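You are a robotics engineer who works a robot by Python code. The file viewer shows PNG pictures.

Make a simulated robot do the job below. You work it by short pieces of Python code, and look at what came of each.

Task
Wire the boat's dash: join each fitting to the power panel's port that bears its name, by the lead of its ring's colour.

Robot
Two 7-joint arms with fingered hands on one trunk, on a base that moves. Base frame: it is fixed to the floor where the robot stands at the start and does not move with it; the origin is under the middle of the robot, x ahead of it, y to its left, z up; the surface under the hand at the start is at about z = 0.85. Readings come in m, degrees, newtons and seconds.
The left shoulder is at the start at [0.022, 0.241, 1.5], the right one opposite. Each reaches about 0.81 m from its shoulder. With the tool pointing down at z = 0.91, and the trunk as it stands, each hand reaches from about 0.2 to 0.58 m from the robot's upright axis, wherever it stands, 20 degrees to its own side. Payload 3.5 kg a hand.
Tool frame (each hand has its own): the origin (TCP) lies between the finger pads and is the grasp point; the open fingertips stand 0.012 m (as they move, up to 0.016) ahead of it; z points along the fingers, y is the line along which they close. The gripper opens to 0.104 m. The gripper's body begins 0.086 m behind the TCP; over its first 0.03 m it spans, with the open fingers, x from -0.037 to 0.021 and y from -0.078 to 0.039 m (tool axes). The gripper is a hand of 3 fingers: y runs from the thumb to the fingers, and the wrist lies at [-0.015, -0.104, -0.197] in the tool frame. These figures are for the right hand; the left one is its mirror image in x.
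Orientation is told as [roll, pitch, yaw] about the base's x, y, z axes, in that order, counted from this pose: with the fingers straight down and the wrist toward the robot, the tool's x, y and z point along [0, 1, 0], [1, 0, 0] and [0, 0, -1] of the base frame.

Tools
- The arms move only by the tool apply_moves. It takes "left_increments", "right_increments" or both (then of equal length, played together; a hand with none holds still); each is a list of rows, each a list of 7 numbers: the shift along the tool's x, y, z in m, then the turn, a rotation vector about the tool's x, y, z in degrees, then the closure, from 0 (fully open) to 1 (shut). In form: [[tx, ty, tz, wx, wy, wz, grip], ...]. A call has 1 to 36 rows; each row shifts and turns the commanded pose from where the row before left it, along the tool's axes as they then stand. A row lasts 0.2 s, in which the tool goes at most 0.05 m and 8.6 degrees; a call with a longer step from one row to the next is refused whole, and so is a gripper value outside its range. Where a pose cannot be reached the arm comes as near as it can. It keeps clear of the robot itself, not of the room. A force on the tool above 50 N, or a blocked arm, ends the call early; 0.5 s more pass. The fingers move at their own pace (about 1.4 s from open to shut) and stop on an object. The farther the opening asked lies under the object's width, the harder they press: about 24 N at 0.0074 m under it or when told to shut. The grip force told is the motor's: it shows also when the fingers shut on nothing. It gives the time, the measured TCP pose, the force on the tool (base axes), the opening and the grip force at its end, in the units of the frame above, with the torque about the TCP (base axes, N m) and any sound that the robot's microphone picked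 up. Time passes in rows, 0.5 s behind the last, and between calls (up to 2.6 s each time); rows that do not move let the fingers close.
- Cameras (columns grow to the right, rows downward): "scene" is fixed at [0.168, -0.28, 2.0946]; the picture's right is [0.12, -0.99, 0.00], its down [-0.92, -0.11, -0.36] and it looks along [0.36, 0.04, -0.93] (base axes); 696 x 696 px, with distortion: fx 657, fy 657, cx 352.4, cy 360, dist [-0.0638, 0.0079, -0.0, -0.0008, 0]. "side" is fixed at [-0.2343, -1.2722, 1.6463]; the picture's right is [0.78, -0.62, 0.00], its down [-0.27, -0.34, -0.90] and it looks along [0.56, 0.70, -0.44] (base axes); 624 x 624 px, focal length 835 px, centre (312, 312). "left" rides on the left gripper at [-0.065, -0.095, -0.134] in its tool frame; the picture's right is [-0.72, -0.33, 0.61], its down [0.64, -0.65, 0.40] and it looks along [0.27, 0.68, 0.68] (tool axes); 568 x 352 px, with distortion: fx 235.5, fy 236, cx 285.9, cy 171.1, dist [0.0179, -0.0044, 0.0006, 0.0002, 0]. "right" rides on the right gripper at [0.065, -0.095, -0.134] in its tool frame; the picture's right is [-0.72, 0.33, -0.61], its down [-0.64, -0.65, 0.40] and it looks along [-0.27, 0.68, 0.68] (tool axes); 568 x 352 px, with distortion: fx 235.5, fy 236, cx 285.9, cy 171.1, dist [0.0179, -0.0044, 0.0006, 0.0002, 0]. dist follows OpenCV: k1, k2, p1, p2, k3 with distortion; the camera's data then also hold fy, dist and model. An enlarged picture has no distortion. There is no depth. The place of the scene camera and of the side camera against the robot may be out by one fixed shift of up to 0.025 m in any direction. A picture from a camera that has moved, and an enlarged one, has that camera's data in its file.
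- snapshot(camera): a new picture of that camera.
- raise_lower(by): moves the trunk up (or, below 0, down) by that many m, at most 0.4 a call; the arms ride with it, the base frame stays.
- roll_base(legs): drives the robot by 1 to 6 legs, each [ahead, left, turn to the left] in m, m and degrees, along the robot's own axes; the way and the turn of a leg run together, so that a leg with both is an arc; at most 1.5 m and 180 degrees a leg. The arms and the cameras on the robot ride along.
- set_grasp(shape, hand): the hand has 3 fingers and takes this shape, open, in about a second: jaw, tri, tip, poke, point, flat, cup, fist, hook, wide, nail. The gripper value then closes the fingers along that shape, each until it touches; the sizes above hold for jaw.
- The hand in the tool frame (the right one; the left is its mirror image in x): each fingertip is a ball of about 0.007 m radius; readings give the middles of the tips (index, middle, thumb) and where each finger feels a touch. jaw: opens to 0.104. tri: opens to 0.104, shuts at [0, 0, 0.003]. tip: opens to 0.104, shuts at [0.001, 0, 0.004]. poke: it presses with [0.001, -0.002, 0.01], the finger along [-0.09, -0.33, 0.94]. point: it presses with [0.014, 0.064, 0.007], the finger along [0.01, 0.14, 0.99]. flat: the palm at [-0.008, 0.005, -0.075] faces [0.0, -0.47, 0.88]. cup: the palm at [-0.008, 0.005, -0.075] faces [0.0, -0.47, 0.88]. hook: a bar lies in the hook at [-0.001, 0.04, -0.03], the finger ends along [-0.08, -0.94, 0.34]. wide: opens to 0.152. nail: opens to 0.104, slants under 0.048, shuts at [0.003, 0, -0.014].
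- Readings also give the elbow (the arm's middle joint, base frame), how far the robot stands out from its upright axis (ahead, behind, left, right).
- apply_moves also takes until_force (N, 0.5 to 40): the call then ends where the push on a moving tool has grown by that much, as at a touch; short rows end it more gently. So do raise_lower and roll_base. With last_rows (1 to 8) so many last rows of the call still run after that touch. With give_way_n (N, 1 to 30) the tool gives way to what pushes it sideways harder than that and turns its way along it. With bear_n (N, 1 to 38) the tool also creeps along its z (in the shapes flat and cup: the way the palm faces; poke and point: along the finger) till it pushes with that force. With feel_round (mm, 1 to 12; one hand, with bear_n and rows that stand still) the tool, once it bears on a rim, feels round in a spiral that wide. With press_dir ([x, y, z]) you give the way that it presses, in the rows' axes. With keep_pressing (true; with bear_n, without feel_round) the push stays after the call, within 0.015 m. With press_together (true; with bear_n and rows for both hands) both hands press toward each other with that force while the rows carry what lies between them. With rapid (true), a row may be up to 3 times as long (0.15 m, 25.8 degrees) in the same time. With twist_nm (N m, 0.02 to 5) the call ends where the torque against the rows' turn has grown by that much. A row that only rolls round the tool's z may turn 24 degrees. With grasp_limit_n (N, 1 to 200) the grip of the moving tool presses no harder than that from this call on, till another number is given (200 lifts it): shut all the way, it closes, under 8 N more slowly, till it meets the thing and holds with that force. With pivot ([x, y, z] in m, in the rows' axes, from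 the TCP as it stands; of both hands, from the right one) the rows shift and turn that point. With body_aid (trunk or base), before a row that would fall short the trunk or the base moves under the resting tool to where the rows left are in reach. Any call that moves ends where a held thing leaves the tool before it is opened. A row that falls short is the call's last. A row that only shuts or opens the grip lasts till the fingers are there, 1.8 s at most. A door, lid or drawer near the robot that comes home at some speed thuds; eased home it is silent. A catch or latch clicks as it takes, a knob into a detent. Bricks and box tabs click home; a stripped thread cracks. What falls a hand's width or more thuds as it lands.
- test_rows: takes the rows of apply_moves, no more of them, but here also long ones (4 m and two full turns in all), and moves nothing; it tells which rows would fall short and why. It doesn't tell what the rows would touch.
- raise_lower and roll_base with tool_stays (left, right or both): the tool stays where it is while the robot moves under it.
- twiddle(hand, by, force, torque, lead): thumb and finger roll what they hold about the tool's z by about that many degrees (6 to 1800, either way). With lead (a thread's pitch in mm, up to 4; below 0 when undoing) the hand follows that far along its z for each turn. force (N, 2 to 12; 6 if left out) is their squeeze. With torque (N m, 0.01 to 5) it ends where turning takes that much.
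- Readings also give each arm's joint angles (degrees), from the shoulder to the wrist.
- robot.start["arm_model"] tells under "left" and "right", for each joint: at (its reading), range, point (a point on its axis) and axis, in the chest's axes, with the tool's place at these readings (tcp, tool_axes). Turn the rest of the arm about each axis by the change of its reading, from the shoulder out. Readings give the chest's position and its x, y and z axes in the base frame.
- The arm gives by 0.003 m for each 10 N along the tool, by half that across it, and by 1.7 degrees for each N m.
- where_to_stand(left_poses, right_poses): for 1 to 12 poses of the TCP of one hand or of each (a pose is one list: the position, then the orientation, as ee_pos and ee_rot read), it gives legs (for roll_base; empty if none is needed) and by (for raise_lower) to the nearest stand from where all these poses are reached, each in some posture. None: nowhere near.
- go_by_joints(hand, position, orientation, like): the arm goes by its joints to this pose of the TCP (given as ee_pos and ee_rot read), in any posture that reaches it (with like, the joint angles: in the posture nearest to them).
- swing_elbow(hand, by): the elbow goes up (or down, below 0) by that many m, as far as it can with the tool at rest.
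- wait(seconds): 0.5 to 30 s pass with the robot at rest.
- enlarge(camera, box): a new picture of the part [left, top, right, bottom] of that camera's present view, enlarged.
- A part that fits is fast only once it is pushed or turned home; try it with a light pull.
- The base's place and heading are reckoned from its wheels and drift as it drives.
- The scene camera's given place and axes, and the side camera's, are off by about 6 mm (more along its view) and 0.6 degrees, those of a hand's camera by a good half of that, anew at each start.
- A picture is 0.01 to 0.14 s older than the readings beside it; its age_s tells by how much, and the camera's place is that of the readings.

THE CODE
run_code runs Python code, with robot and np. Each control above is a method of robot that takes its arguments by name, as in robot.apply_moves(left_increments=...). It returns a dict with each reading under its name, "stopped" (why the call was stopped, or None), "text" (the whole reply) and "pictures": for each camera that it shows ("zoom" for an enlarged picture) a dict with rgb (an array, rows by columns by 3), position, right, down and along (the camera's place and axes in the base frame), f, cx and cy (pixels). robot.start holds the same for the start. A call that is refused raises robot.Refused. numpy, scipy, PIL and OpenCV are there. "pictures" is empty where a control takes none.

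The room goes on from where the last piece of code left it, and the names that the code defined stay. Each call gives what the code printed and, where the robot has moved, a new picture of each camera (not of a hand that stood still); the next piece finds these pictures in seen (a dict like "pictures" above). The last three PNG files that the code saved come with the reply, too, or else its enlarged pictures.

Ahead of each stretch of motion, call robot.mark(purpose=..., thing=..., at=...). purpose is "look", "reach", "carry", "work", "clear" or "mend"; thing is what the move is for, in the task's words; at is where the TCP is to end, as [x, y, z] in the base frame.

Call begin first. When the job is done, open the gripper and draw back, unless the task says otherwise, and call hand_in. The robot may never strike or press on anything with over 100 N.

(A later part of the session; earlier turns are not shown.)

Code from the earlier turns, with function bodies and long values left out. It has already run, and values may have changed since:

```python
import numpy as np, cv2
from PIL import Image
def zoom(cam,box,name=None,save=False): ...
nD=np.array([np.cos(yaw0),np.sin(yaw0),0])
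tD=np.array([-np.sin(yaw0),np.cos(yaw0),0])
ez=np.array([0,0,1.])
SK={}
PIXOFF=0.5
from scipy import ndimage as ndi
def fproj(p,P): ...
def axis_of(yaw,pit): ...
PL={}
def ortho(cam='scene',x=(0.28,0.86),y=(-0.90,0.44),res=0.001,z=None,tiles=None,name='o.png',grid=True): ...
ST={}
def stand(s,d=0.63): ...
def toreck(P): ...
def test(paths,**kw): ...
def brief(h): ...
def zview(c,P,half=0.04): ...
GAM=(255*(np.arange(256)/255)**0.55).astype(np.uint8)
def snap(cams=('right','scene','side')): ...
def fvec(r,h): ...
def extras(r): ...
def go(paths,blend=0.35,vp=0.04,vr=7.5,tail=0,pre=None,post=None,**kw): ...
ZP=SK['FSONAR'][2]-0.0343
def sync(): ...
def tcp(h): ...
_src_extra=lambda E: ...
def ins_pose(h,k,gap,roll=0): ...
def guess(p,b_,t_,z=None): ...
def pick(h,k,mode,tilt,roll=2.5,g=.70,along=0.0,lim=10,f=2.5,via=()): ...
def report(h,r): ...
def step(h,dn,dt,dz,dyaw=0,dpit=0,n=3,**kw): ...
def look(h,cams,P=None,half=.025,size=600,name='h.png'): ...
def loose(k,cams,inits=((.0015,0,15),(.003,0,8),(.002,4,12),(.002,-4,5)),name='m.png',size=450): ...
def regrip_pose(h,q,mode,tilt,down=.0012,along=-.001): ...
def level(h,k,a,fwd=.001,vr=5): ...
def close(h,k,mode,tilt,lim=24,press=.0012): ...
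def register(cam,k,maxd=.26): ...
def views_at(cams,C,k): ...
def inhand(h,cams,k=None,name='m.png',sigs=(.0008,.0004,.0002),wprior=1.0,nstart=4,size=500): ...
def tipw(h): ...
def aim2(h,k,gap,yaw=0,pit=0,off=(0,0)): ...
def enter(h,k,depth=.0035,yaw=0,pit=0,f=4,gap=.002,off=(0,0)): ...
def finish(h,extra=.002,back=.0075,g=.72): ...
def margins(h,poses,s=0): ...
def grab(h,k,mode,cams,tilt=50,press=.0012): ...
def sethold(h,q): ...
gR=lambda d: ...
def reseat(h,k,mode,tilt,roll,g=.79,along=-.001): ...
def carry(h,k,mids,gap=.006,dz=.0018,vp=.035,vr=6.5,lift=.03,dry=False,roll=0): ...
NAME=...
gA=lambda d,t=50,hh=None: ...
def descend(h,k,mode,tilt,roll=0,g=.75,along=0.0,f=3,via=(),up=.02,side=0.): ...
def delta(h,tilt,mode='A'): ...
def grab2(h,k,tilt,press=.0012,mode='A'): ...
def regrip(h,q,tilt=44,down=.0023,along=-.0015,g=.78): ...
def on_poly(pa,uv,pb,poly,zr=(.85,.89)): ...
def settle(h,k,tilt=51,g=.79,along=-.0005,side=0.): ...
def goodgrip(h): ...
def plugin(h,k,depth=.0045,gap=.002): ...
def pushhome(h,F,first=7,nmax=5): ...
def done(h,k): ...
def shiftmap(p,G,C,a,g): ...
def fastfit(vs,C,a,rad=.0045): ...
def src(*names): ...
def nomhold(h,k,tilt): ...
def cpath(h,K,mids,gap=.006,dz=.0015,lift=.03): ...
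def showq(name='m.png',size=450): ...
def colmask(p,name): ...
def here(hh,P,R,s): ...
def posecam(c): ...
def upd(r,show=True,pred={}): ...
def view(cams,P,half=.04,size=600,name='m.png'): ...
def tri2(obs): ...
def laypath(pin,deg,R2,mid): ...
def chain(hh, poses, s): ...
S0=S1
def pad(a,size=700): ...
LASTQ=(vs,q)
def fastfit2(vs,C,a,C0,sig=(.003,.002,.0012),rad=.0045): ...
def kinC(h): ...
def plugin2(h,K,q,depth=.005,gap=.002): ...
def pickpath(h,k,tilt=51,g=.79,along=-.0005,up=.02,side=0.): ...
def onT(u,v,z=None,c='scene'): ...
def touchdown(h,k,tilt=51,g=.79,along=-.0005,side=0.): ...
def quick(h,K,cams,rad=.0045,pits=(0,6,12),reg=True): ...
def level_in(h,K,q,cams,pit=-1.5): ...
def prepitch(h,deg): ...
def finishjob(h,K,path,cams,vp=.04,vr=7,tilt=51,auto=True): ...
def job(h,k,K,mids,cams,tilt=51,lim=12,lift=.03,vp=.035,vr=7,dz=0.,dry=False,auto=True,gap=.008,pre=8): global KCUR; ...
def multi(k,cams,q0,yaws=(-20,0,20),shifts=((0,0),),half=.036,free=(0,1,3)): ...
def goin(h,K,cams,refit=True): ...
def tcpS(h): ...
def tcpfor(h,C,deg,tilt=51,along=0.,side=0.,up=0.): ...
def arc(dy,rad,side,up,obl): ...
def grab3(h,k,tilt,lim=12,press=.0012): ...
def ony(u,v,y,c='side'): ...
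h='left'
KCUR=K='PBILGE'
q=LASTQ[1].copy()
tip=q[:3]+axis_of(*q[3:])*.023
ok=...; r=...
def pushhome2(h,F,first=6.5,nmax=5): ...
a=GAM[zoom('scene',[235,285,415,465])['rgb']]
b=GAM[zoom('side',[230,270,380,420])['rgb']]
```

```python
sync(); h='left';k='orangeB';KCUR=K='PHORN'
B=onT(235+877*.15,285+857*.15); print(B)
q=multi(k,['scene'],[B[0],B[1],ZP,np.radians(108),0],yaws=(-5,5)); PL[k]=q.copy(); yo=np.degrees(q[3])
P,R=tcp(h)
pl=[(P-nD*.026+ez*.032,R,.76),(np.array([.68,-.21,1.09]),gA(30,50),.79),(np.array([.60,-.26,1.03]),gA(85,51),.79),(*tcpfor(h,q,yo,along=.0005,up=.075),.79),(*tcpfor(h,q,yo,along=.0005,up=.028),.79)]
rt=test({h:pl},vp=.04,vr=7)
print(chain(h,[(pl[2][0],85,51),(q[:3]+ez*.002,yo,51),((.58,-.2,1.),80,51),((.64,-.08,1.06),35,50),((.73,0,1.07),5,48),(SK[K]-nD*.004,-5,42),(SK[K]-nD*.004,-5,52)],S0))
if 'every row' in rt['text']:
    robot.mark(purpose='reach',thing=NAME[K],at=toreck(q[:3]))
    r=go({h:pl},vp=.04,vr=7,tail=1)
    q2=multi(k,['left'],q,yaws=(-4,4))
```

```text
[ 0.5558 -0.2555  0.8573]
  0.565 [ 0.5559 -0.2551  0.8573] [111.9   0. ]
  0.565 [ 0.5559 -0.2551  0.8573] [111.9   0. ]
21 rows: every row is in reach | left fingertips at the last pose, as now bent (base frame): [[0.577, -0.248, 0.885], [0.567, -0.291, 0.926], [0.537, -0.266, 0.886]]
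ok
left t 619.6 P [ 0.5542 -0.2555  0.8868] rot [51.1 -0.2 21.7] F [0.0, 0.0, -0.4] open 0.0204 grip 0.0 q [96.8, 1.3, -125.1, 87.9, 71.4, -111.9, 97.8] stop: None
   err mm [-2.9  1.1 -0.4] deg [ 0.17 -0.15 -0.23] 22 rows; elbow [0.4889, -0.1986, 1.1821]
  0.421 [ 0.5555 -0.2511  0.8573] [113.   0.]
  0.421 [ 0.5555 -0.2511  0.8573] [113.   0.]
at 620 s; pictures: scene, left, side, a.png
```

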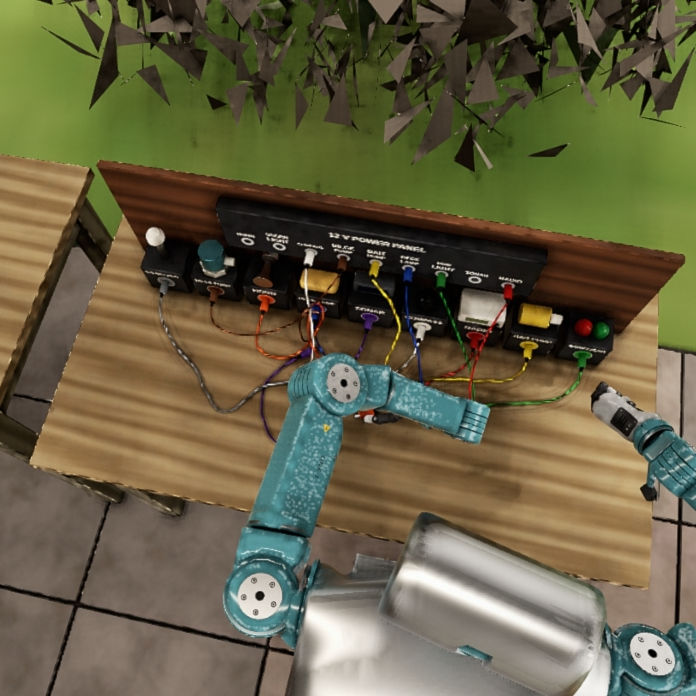

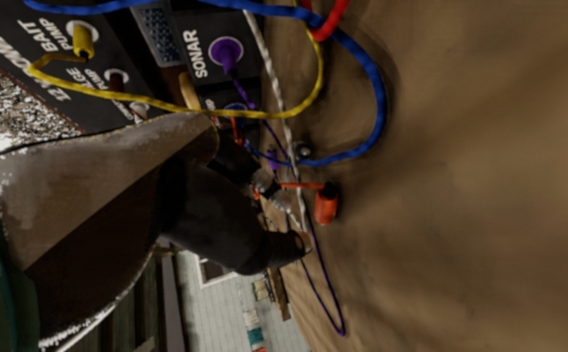

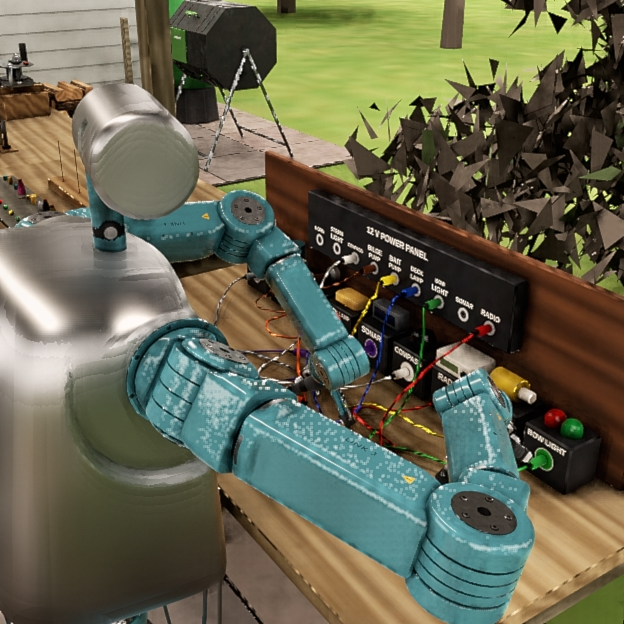

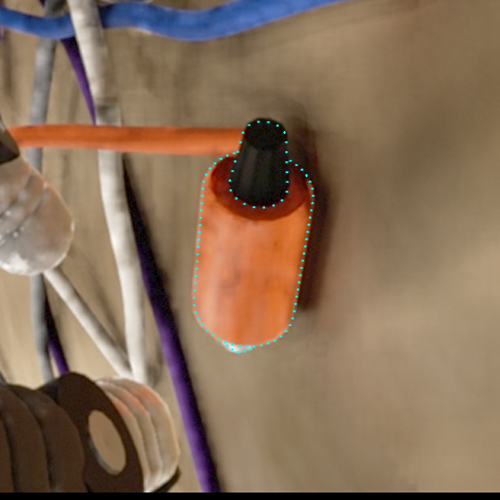

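```python
PL[k]=np.r_[.5557,-.2538,ZP,np.radians(112),0]
r=go({h:pickpath(h,k,along=.001,up=.015)},vp=.008,blend=.25); z=touchdown(h,k,along=.001)
q2=multi(k,['left','scene'],np.r_[PL[k][:2],ZP+.001,PL[k][3],.05],yaws=(-12,0,8),free=(0,1,2,3,4))
P,R=tcp(h); print('plug in tool',np.round(R.T@(q2[:3]-P)*1000,1))
```

```text
left t 621.1 P [ 0.5576 -0.2552  0.8655] rot [50.8  0.4 22.2] F [-0.1, 0.2, -0.2] open 0.0204 grip 0.0 q [94.0, 0.6, -126.0, 84.1, 69.8, -110.1, 96.8] stop: None
   err mm [ 0.9 -0.4  0.8] deg [-0.34  0.3   0.18] 5 rows; elbow [0.4907, -0.2051, 1.1635]
  >> stopped in row 7 (left hand): the force on the tool changed by as much as was asked; the commanded pose now lies on the row's line, as far along as the tool got
left t 623.1 P [ 0.557  -0.2552  0.8606] rot [50.8  0.1 22.1] F [0.5, 0.5, 2.2] open 0.0231 grip 0.0 q [93.2, 0.4, -126.2, 83.7, 69.3, -110.0, 97.2] stop: stopped in row 7 (left hand): the force on the tool changed by as much as was asked; the commanded pose now lies on the row's line, as far along as the tool got
TCP over table mm 10.8 tips [[-0.001, 0.018, 0.0039], [0.0087, -0.0038, -0.0475], [-0.0001, -0.0191, 0.003]]
  0.260 [ 0.5537 -0.2548  0.8584] [111.9  -0.4]
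  0.212 [ 0.5585 -0.2534  0.8568] [97.7 -4.6]
  0.182 [ 0.5603 -0.2573  0.8562] [112.2   4.1]
plug in tool [-0.7 -2.9  2.7]
at 623 s; pictures: scene, left, side, a.png
```

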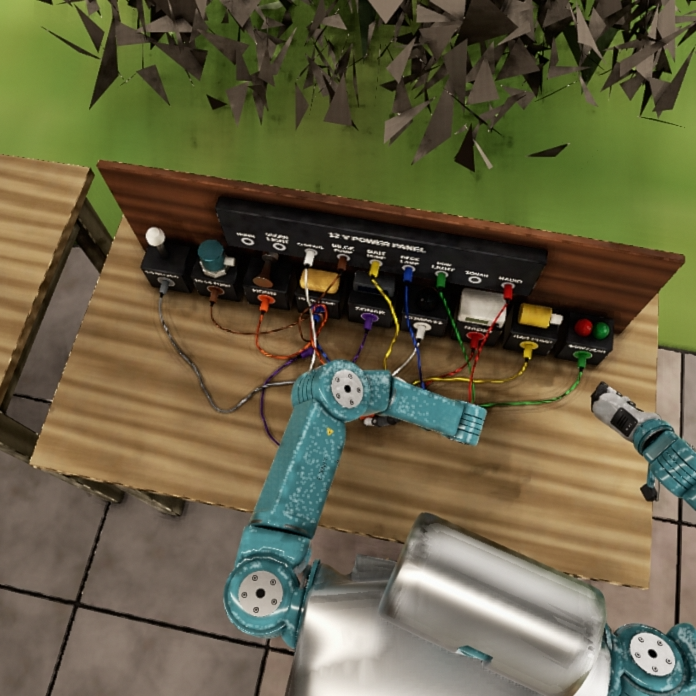

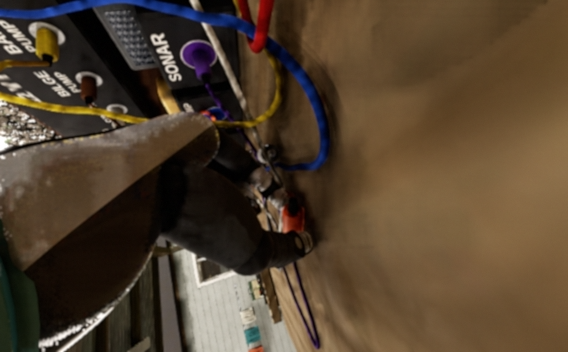

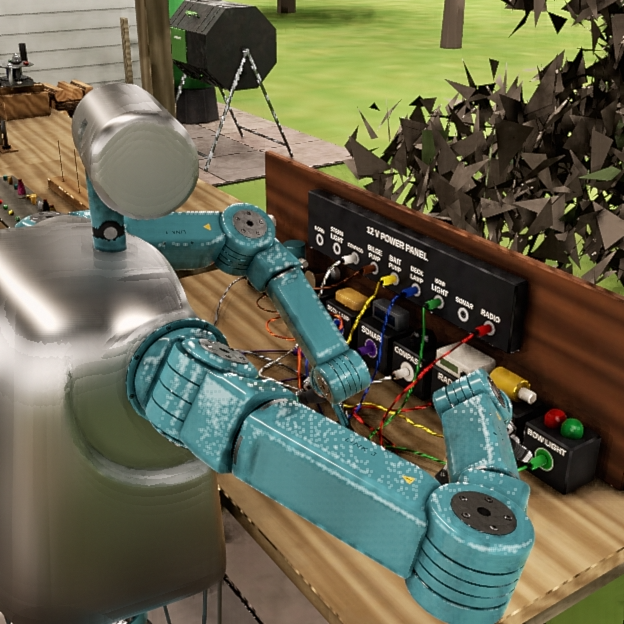

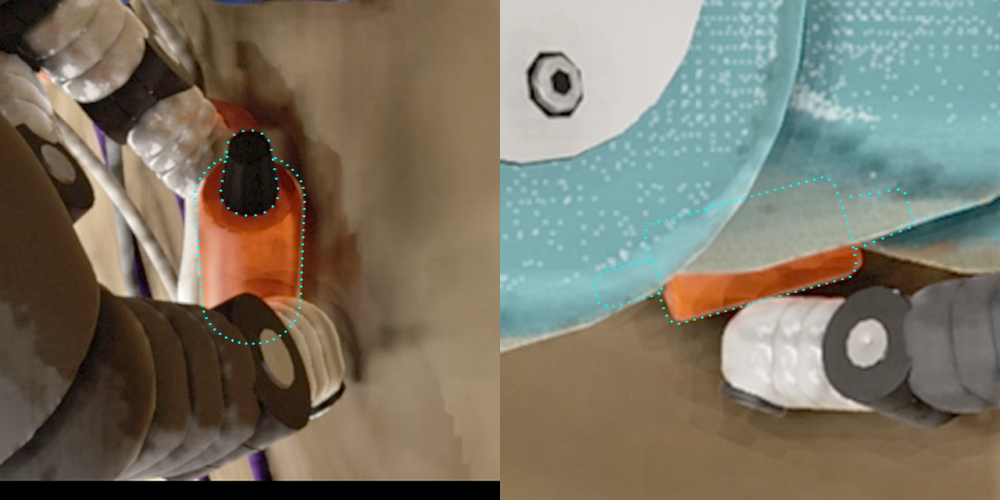

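```python
PL[k]=np.r_[q2[:2],ZP,q2[3],0]; P,R=tcp(h)
mids=[((.575,-.22,.985),88),((.645,-.09,1.06),38,50),((.735,0,1.07),5,48)]
nomhold(h,k,51); prepitch(h,4); rt=test({h:cpath(h,K,mids,gap=.009,dz=0,lift=.03)},vp=.035,vr=7)
if 'every row' in rt['text']:
    PRESHIFT=-R[:,1]*.0016
    if grab3(h,k,51,12,press=.0007):
        prepitch(h,4)
        print(finishjob(h,K,cpath(h,K,mids,gap=.009,dz=0,lift=.03),['left','scene','side'],vp=.035,vr=7,auto=False))
```

```text
21 rows: every row is in reach | left fingertips at the last pose, as now bent (base frame): [[0.79, -0.017, 1.024], [0.761, 0.007, 1.065], [0.793, 0.02, 1.024]]
  >> left_mean force: [0.49, 1.11, 5.16] | left_touch: [[0.0001, 0.0085, 0.006], -, [-0.0005, -0.0072, 0.0015]] | right_mean force: [0.38, -0.39, 0.07]
left t 625.2 P [ 0.556  -0.2552  0.8609] rot [50.8  0.  22.1] F [1.2, -0.1, 2.3] open 0.0096 grip 11.7 q [93.1, 0.4, -126.2, 84.0, 69.3, -110.2, 97.5] stop: None
touch down 2.5 tips down 2.9
[[-0.0006, 0.0124, 0.0035], [0.0086, -0.0037, -0.0538], [-0.0009, -0.0124, 0.004]] [[0.0001, 0.0085, 0.006], None, [-0.0005, -0.0072, 0.0015]]
  >> left_touch: [[0.0, 0.0064, 0.004], -, [-0.0009, -0.0078, 0.002]]
left t 629.7 P [0.7844 0.0033 1.026 ] rot [ 46.7  -0.2 -94.8] F [-0.3, -0.1, -1.2] open 0.0092 grip 12.0 q [96.5, 60.2, -95.9, 52.2, 147.6, -57.1, -133.7] stop: None
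   err mm [-2.2 -0.  -1.6] deg [-0.19  0.12  0.06] 21 rows; elbow [0.3888, 0.075, 1.1978]
[[-0.0013, 0.0123, 0.0038], [0.0082, -0.0028, -0.059], [-0.0009, -0.0124, 0.004]] [[0.0, 0.0064, 0.004], None, [-0.0009, -0.0078, 0.002]]
touch down 2.4 tips down 3.5
 reg left [0. 0. 0.] []
fit 0.242 tip-socket [-12.1  -2.4  -4.9] yaw,pitch off [-2.6 -4.7] vs fingers [-0.9 -0.9 -2. ] t 629.7
fit 0.189 tip-socket [-12.5   0.2  -2.1] yaw,pitch off [ 0.9 -0.6] vs fingers [-1.3  0.4 -0.9] t 629.7
fit 0.187 tip-socket [-12.8   1.1  -1.6] yaw,pitch off [ 1.9 -0.1] vs fingers [-1.7  0.9 -0.7] t 629.7
fit?
at 630 s; pictures: scene, left, side, m.png
```

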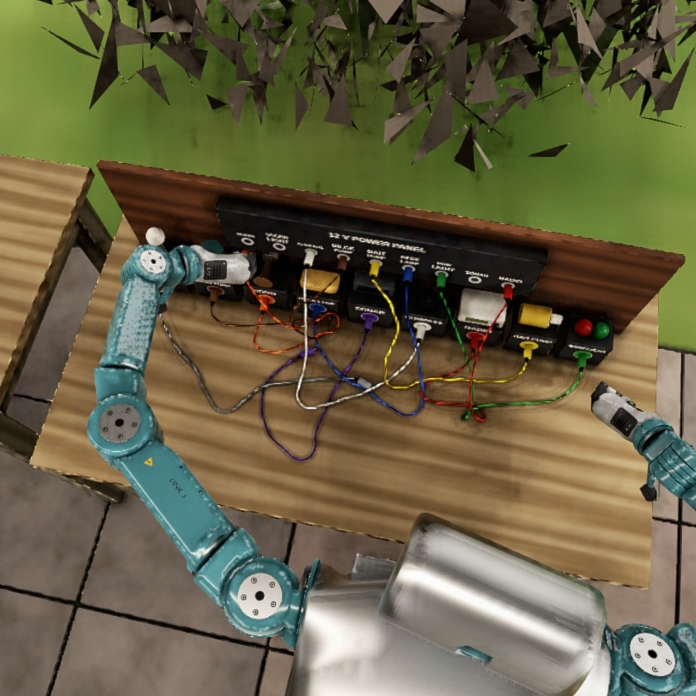

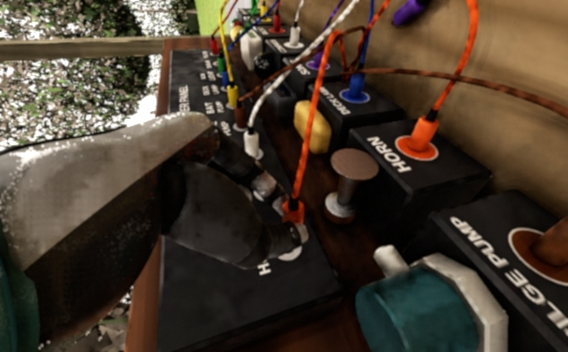

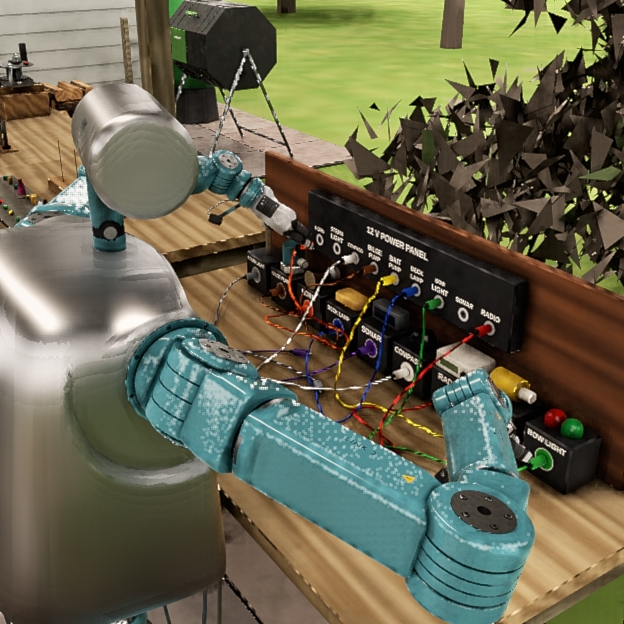

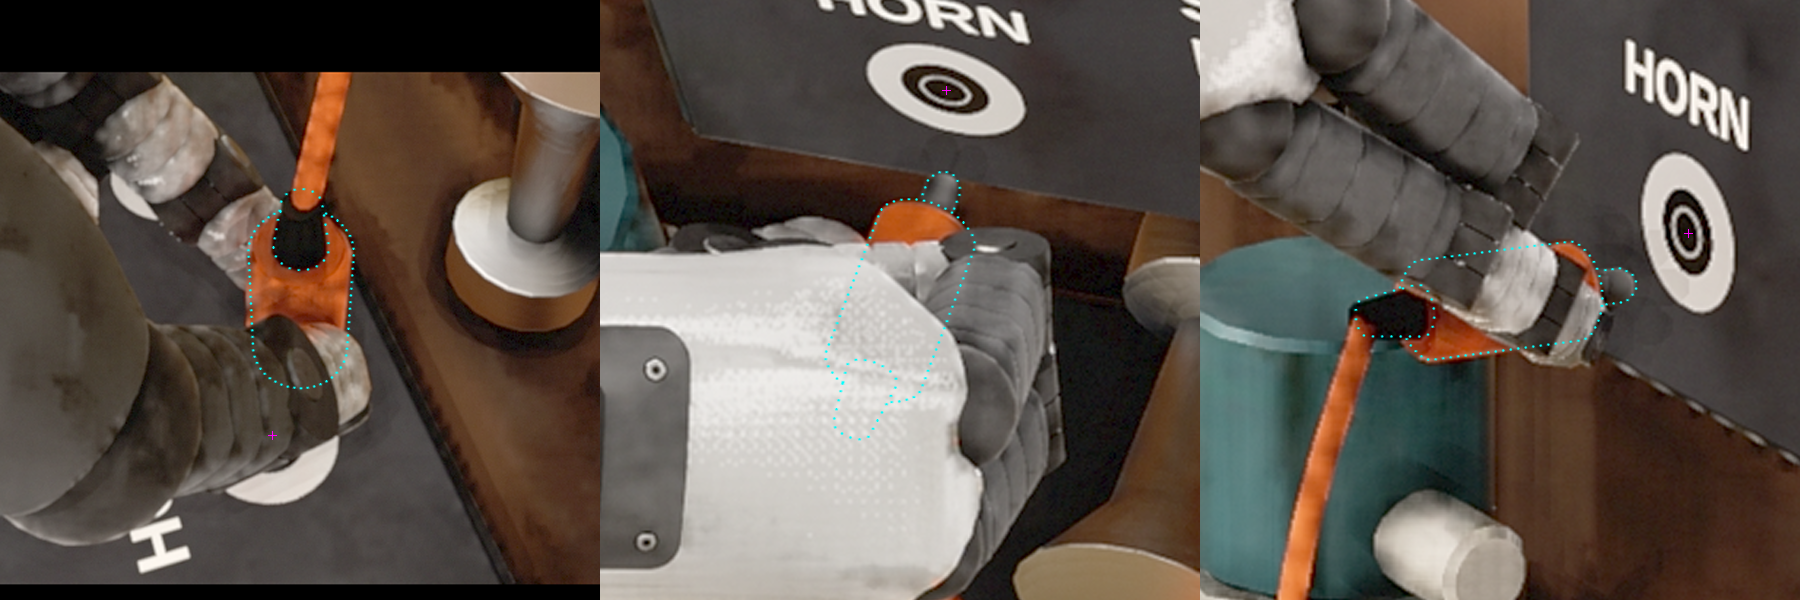

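```python
q=LASTQ[1].copy(); sethold(h,q); P1,R1=aim2(h,K,.004,yaw=-1,pit=-1); P2,R2=aim2(h,K,-.017,yaw=-1,pit=0)
rt=test({h:[(P1,R1,1.),(P2,R2,1.)]},vp=.005,vr=4)
if 'every row' in rt['text']: print(level_in(h,K,q,['left','scene','side'],pit=-1))
```

```text
8 rows: every row is in reach | left fingertips at the last pose, as now bent (base frame): [[0.819, -0.012, 1.025], [0.777, 0.005, 1.071], [0.821, 0.012, 1.026]]
  >> left_touch: [[-0.0004, 0.0081, 0.0038], -, [-0.0005, -0.0074, 0.0041]]
left t 631.0 P [0.7931 0.0038 1.0266] rot [ 50.2   0.  -93.5] F [-0.6, 0.6, 0.9] open 0.0092 grip 12.4 q [90.2, 60.7, -85.5, 53.4, 142.5, -54.6, -133.8] stop: None
   err mm [ 1.3 -0.9 -2.8] deg [0.32 0.17 0.03] 5 rows; elbow [0.3846, 0.0723, 1.1857]
[[-0.0013, 0.0123, 0.0038], [0.0082, -0.0028, -0.059], [-0.0009, -0.0124, 0.004]] [[-0.0004, 0.0081, 0.0038], None, [-0.0005, -0.0074, 0.0041]]
touch down 2.9 tips down 3.3
fit 0.260 tip-socket [-2.4 -0.1 -0.9] yaw,pitch off [-3.8  0.5] vs fingers [ 0.8  0.8 -0.3] t 631.0
F n,t,z [-3.89 -1.23  0.13] T [0.02, 0.01, -0.02] TCP [-20.5   0.3   4.1] rot [49.5, -0.1, -91.1] grip 12.0 [[0.0, 0.0078, 0.0039], None, [-0.0005, -0.0064, 0.0018]] None []
touch down 2.0 tips down 3.1
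F n,t,z [-10.11  -0.59   0.37] T [-0.02, 0.01, -0.02] TCP [-17.7  -0.2   4.8] rot [49.5, -0.1, -91.1] grip 23.7 [[-0.0008, 0.0077, 0.0042], None, [-0.0013, -0.0069, 0.003]] None []
F n,t,z [-8.84 -0.7   0.63] T [0.02, 0.01, -0.05] TCP [-13.5   0.5   3.9] rot [49.5, -0.1, -91.0] grip 24.6 [[-0.0012, 0.0082, 0.0032], None, [-0.0008, -0.0078, 0.0034]] None ['heard: snap']
left t 638.4 P [0.8055 0.0023 1.0289] rot [ 49.6  -0.1 -90.9] F [0.1, 0.2, 0.3] open 0.0305 grip 0.1 q [90.4, 59.2, -85.1, 52.5, 140.4, -52.6, -130.4] stop: None
done
at 638 s; pictures: scene, left, side, m.png
```

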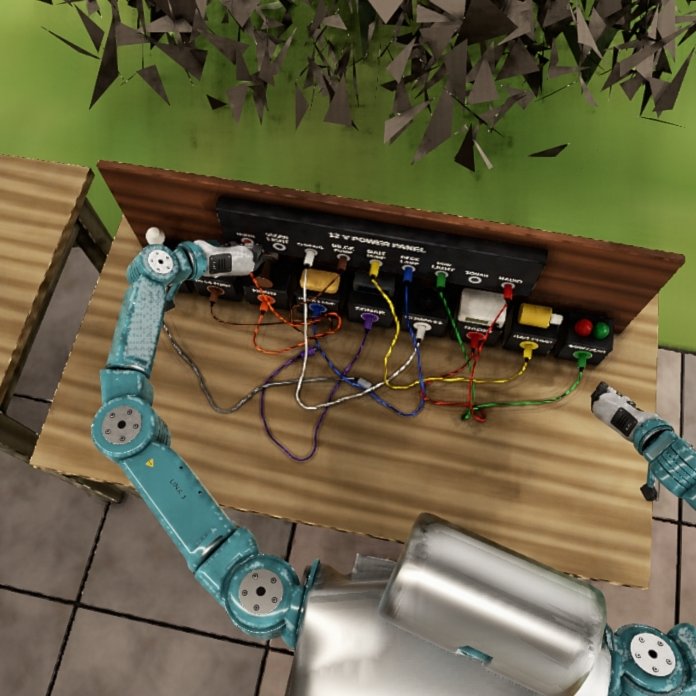

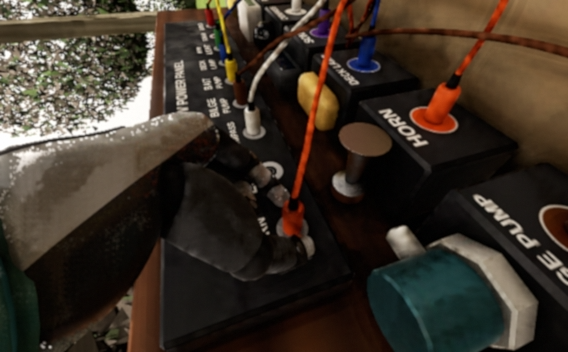

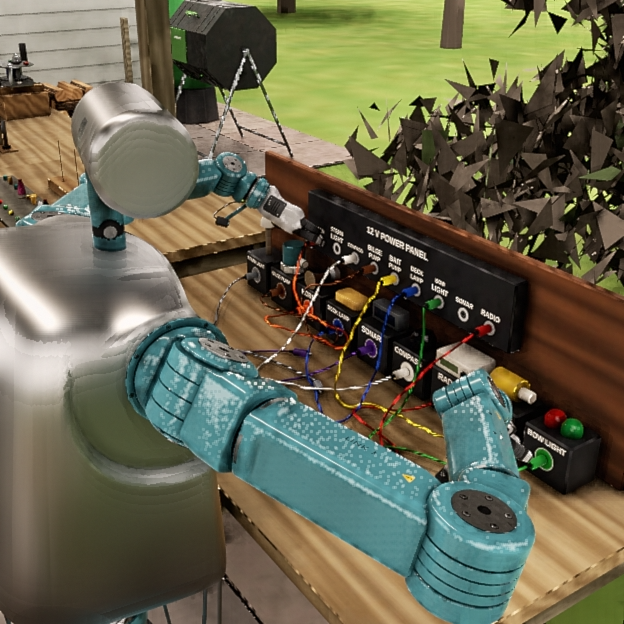

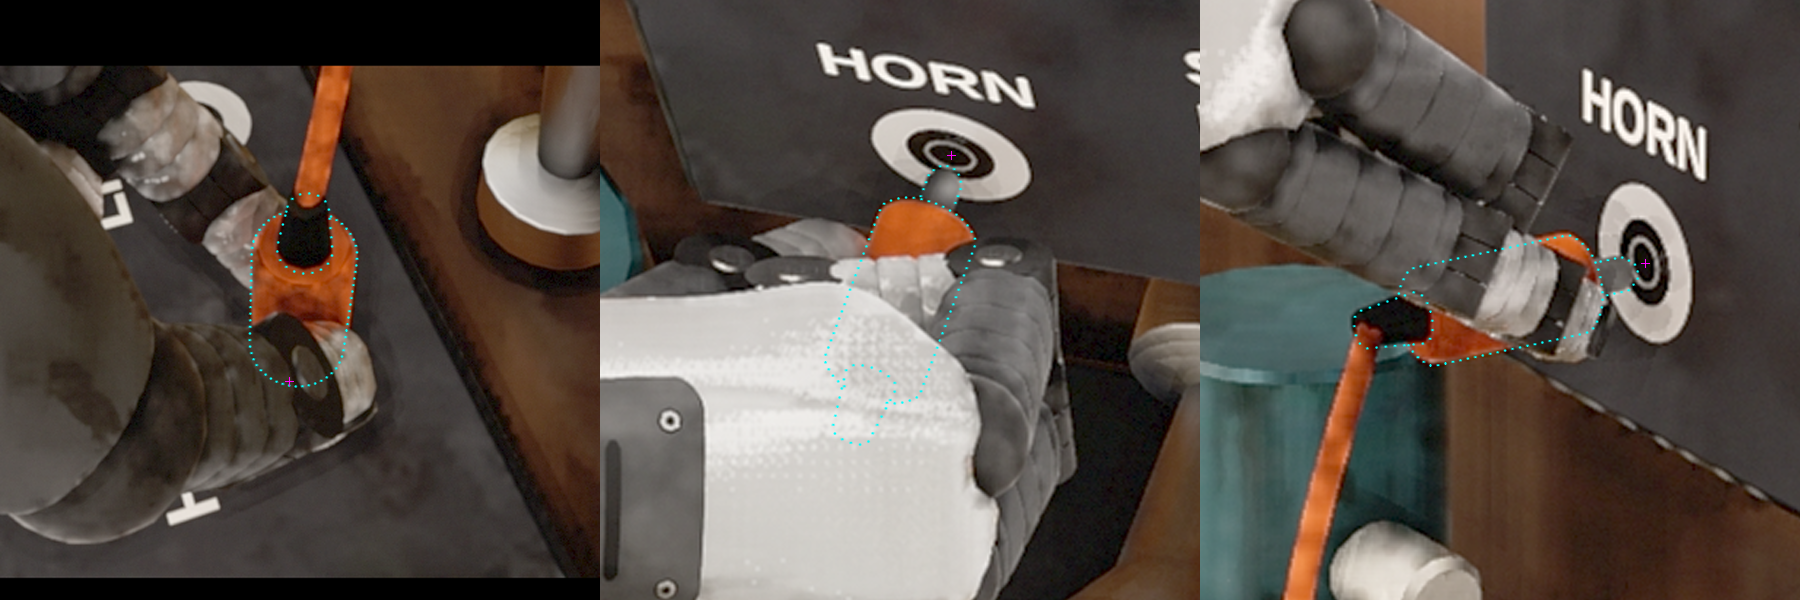

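```python
_=ortho(x=(.40,.76),y=(-.36,.24),res=.0004,tiles=[[130,300,270,440],[190,380,310,500],[250,310,390,450],[270,390,390,510],[340,340,460,460]],name='o.png')
b=GAM[zoom('side',[235,290,355,410])['rgb']]; Image.fromarray(b).resize((1000,1000),Image.LANCZOS).save('b.png')
```

```text
at 638 s; pictures: o.png, b.png
```

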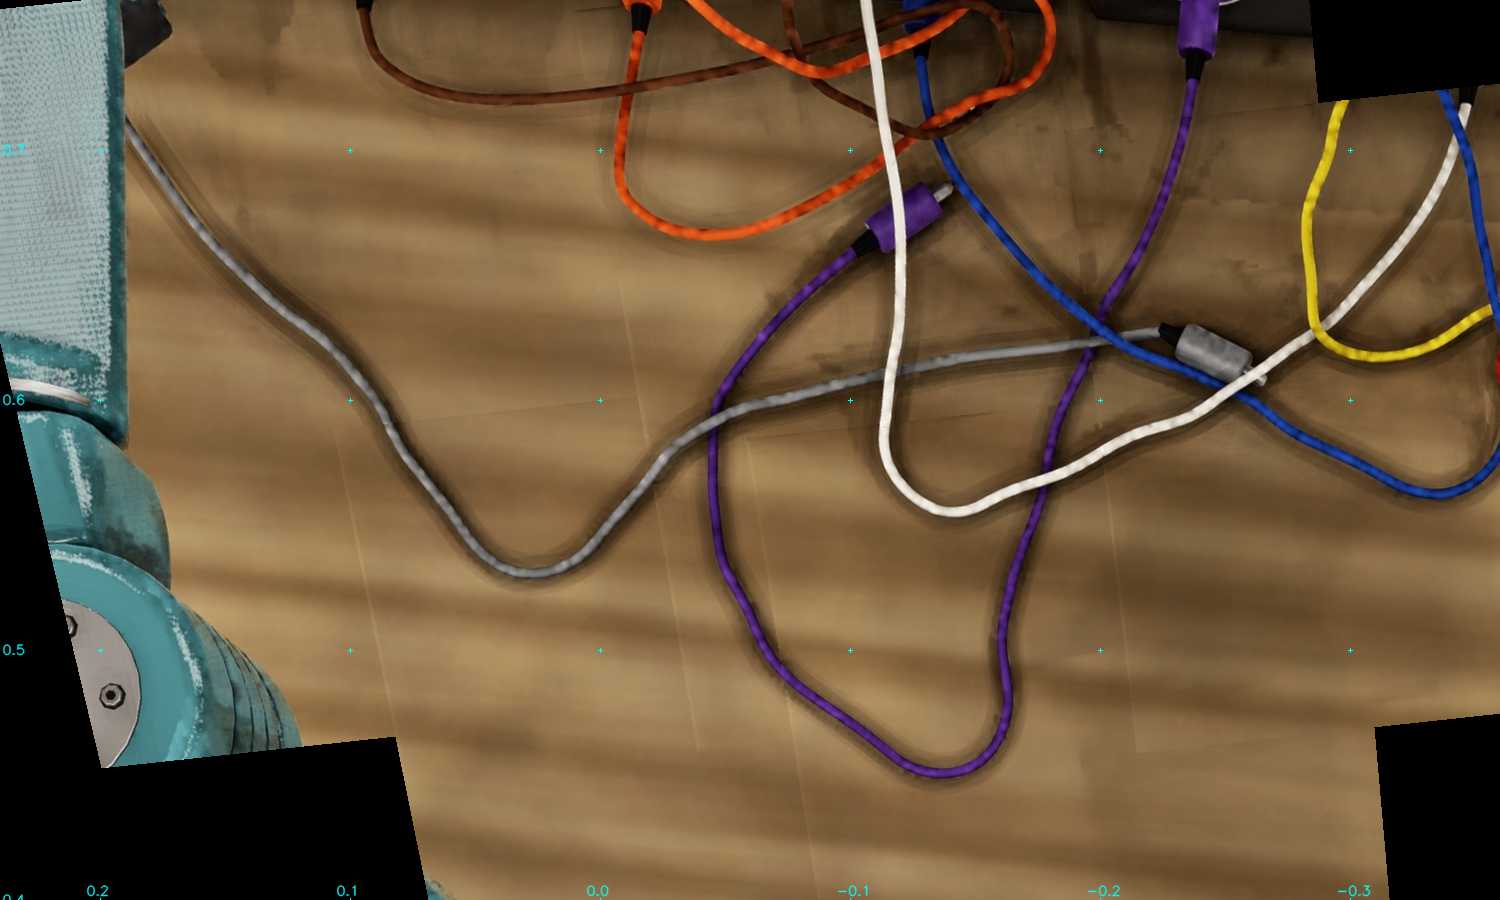

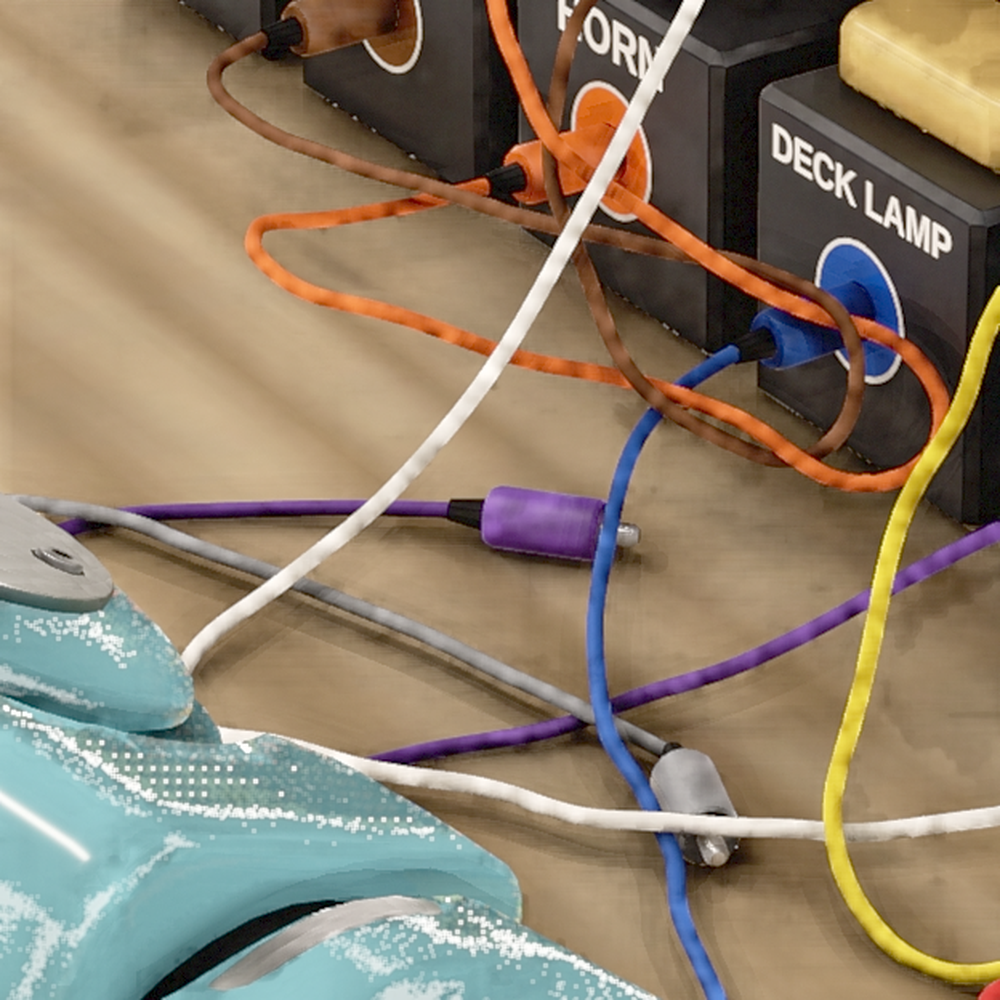

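```python
snap(['left','scene','side'])
Pc=np.array([.603,-.08,.856]); V={c:zview(c,Pc,.05) for c in ['scene','side']}
def colmask(p,name):
    hsv=cv2.cvtColor(GAM[p['rgb']],cv2.COLOR_RGB2HSV).astype(float); H,S,Vv=hsv[...,0]*2,hsv[...,1]/255,hsv[...,2]/255
    if name=='grey': return (S<.14)&(Vv>.35)&(Vv<.78)
    if name=='purple': return (H>255)&(H<310)&(S>.3)
def cordz(name,ys,xr,cams=('scene','side')):
    M={c:ndi.gaussian_filter(colmask(V[c],name).astype(np.float32),2) for c in cams}
    for y in ys:
        xs=np.arange(*xr,.0003); zs=np.arange(.846,.868,.0003); X,Z=np.meshgrid(xs,zs,indexing='ij'); P=np.stack([X,np.full_like(X,y),Z],-1); w=1
        for c in cams:
            uv=fproj(V[c],P)-PIXOFF; w=w*ndi.map_coordinates(M[c],[uv[...,1],uv[...,0]],order=1)
        if w.sum()>1: print(name,round(y,3),round((w*X).sum()/w.sum(),4),round(((w*Z).sum()/w.sum()-ZP+.0075)*1000,1))
cordz('grey',np.arange(-.055,-.105,-.01),(.588,.62)); cordz('purple',np.arange(-.055,-.10,-.01),(.60,.665))
h='left'
for yw,tl in [(100,-8)]:
    print(chain(h,[((.72,0,1.07),10,45),((.62,-.04,1.0),70,15),((.604,-.083,.9),yw,tl),((.604,-.083,.86),yw,tl),((.585,.06,.885),yw,0),((.61,.17,1.05),125,8),((.52,.19,.95),160,8),((.44,.18,.868),175,8),((.50,.08,.96),120,8),((.60,-.048,.9),170,0),((.60,-.048,.86),170,0),((.47,0,.86),155,0)],S0))
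print(chain(h,[((.66,.05,1.0),10,48),((.6,.2,.86),10,51),((.6,.2,.86),-25,51),((.6,.2,.86),50,51)],S0),chain(h,[((.62,0,.95),0,48),((.57,-.035,.86),-25,51),((.57,-.035,.86),-55,51)],S0))
```

```text
grey -0.055 0.5947 6.7
grey -0.065 0.5971 7.2
grey -0.075 0.5993 7.2
grey -0.085 0.6018 7.3
grey -0.095 0.6048 6.9
purple -0.055 0.613 2.2
purple -0.065 0.6252 3.0
purple -0.075 0.6356 4.1
purple -0.085 0.6423 6.8
purple -0.095 0.6522 6.7
ok
row 3, 4 (row 3: joint 7 at its end (1 is at the shoulder); short by 0.001 m and 20.0 degrees;  ok
at 638 s; pictures: scene, side, 2029_zoom.png, 2030_zoom.png
```

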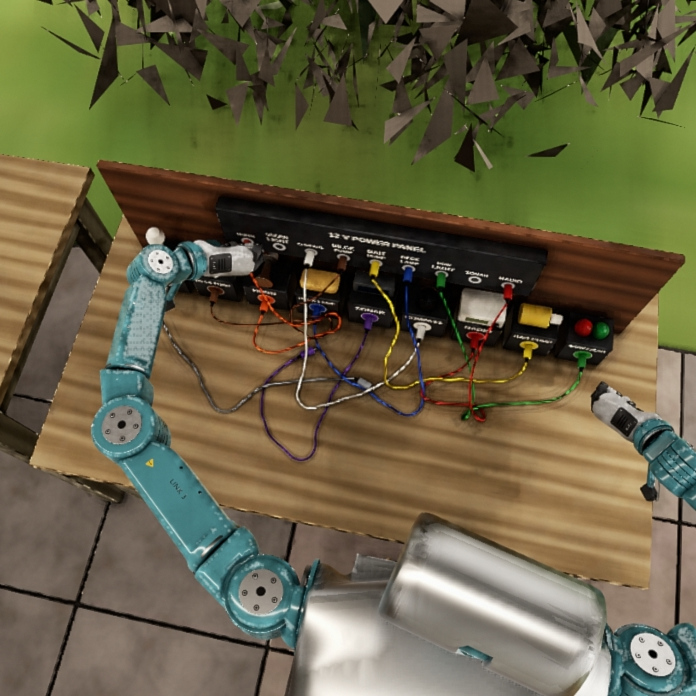

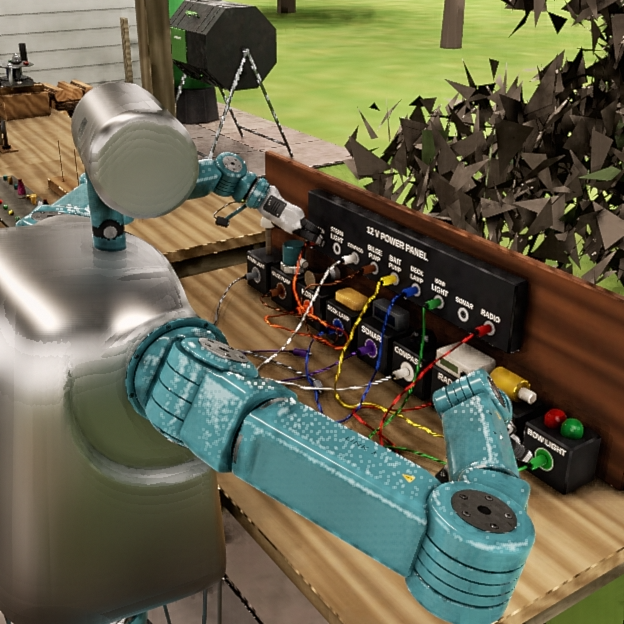

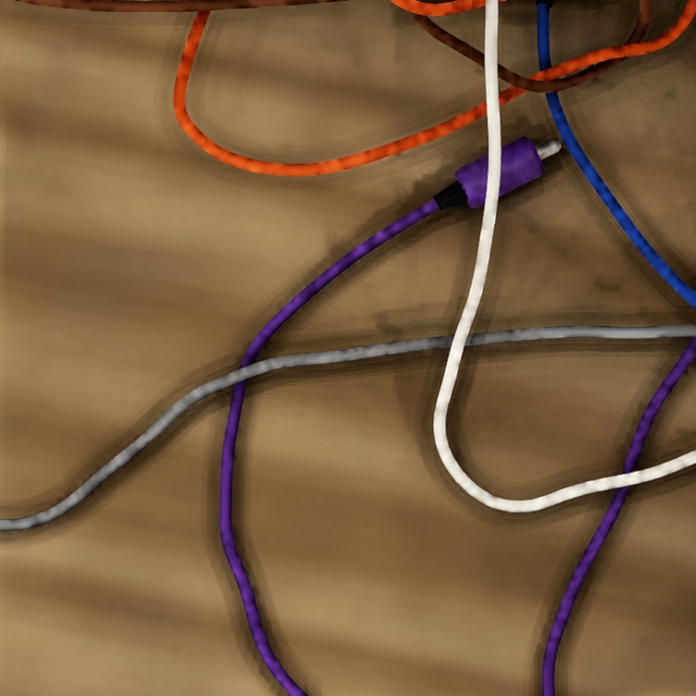

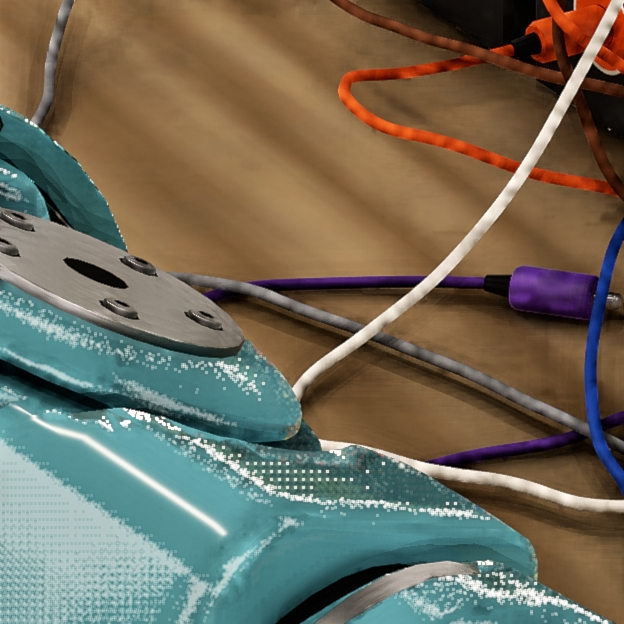

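```python
h='left'; P,R=tcp(h); KCUR='PSTERN'
Cc=np.array([.6003,-.079,.857]); Rc=gA(104,-5)
G=Cc-Rc@np.array([0,-.0005,.0035])
path=[(P-nD*.026+ez*.032,R,.76),(np.array([.70,0,1.08]),gA(20,42),.8),(np.array([.615,-.045,1.0]),gA(80,12),.84),(G+np.array([0,.012,.06]),Rc,.85),(G+ez*.015,Rc,.85),(G+ez*.005,Rc,.85)]
rt=test({h:path},vp=.04,vr=7)
if 'every row is in reach' in rt['text']:
    robot.mark(purpose='reach',thing='grey lead: its cord, to draw the free plug out from under the other cords',at=toreck(G))
    r=go({h:path},vp=.04,vr=7)
    P,R=tcp(h); d=G-ez*.003-P; n=6
    r=upd(robot.apply_moves(left_increments=[[*map(float,R.T@(d*[0,0,1]/n+(d*[1,1,0] if i==0 else 0))),0,0,0,.85] for i in range(n)],until_force=2.5),False); extras(r); brief(h)
    print(ST[h+'_fingertips'],ST.get(h+'_touch'))
    view(['left','side'],Cc,.03,700)
```

```text
21 rows: every row is in reach | left fingertips at the last pose, as now bent (base frame): [[0.624, -0.078, 0.861], [0.595, -0.071, 0.911], [0.581, -0.088, 0.861]]
left t 643.1 P [ 0.6001 -0.079   0.8648] rot [-5.1 -0.1 14.1] F [0.5, 0.2, 0.2] open 0.0158 grip 0.0 q [86.3, 74.1, -107.5, 119.2, 31.9, -55.1, 90.4] stop: None
   err mm [-0.6 -0.4 -0.7] deg [-0.07 -0.12  0.08] 21 rows; elbow [0.3253, 0.1139, 1.171]
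  >> left_touch: [-, -, [0.0063, -0.018, 0.0114]] | stopped in row 5 (left hand): the force on the tool changed by as much as was asked; the commanded pose now lies on the row's line, as far along as the tool got
left t 644.5 P [ 0.6012 -0.0795  0.8623] rot [-5.1 -0.1 14.1] F [0.3, 0.5, -0.3] open 0.0185 grip 0.0 q [86.0, 73.8, -107.4, 118.7, 31.7, -54.8, 90.5] stop: stopped in row 5 (left hand): the force on the tool changed by as much as was asked; the commanded pose now lies on the row's line, as far along as the tool got
[[0.0004, 0.0153, 0.0031], [0.0092, -0.004, -0.0467], [-0.0001, -0.0162, 0.0032]] [None, None, [0.0063, -0.018, 0.0114]]
at 645 s; pictures: scene, left, side, m.png
```

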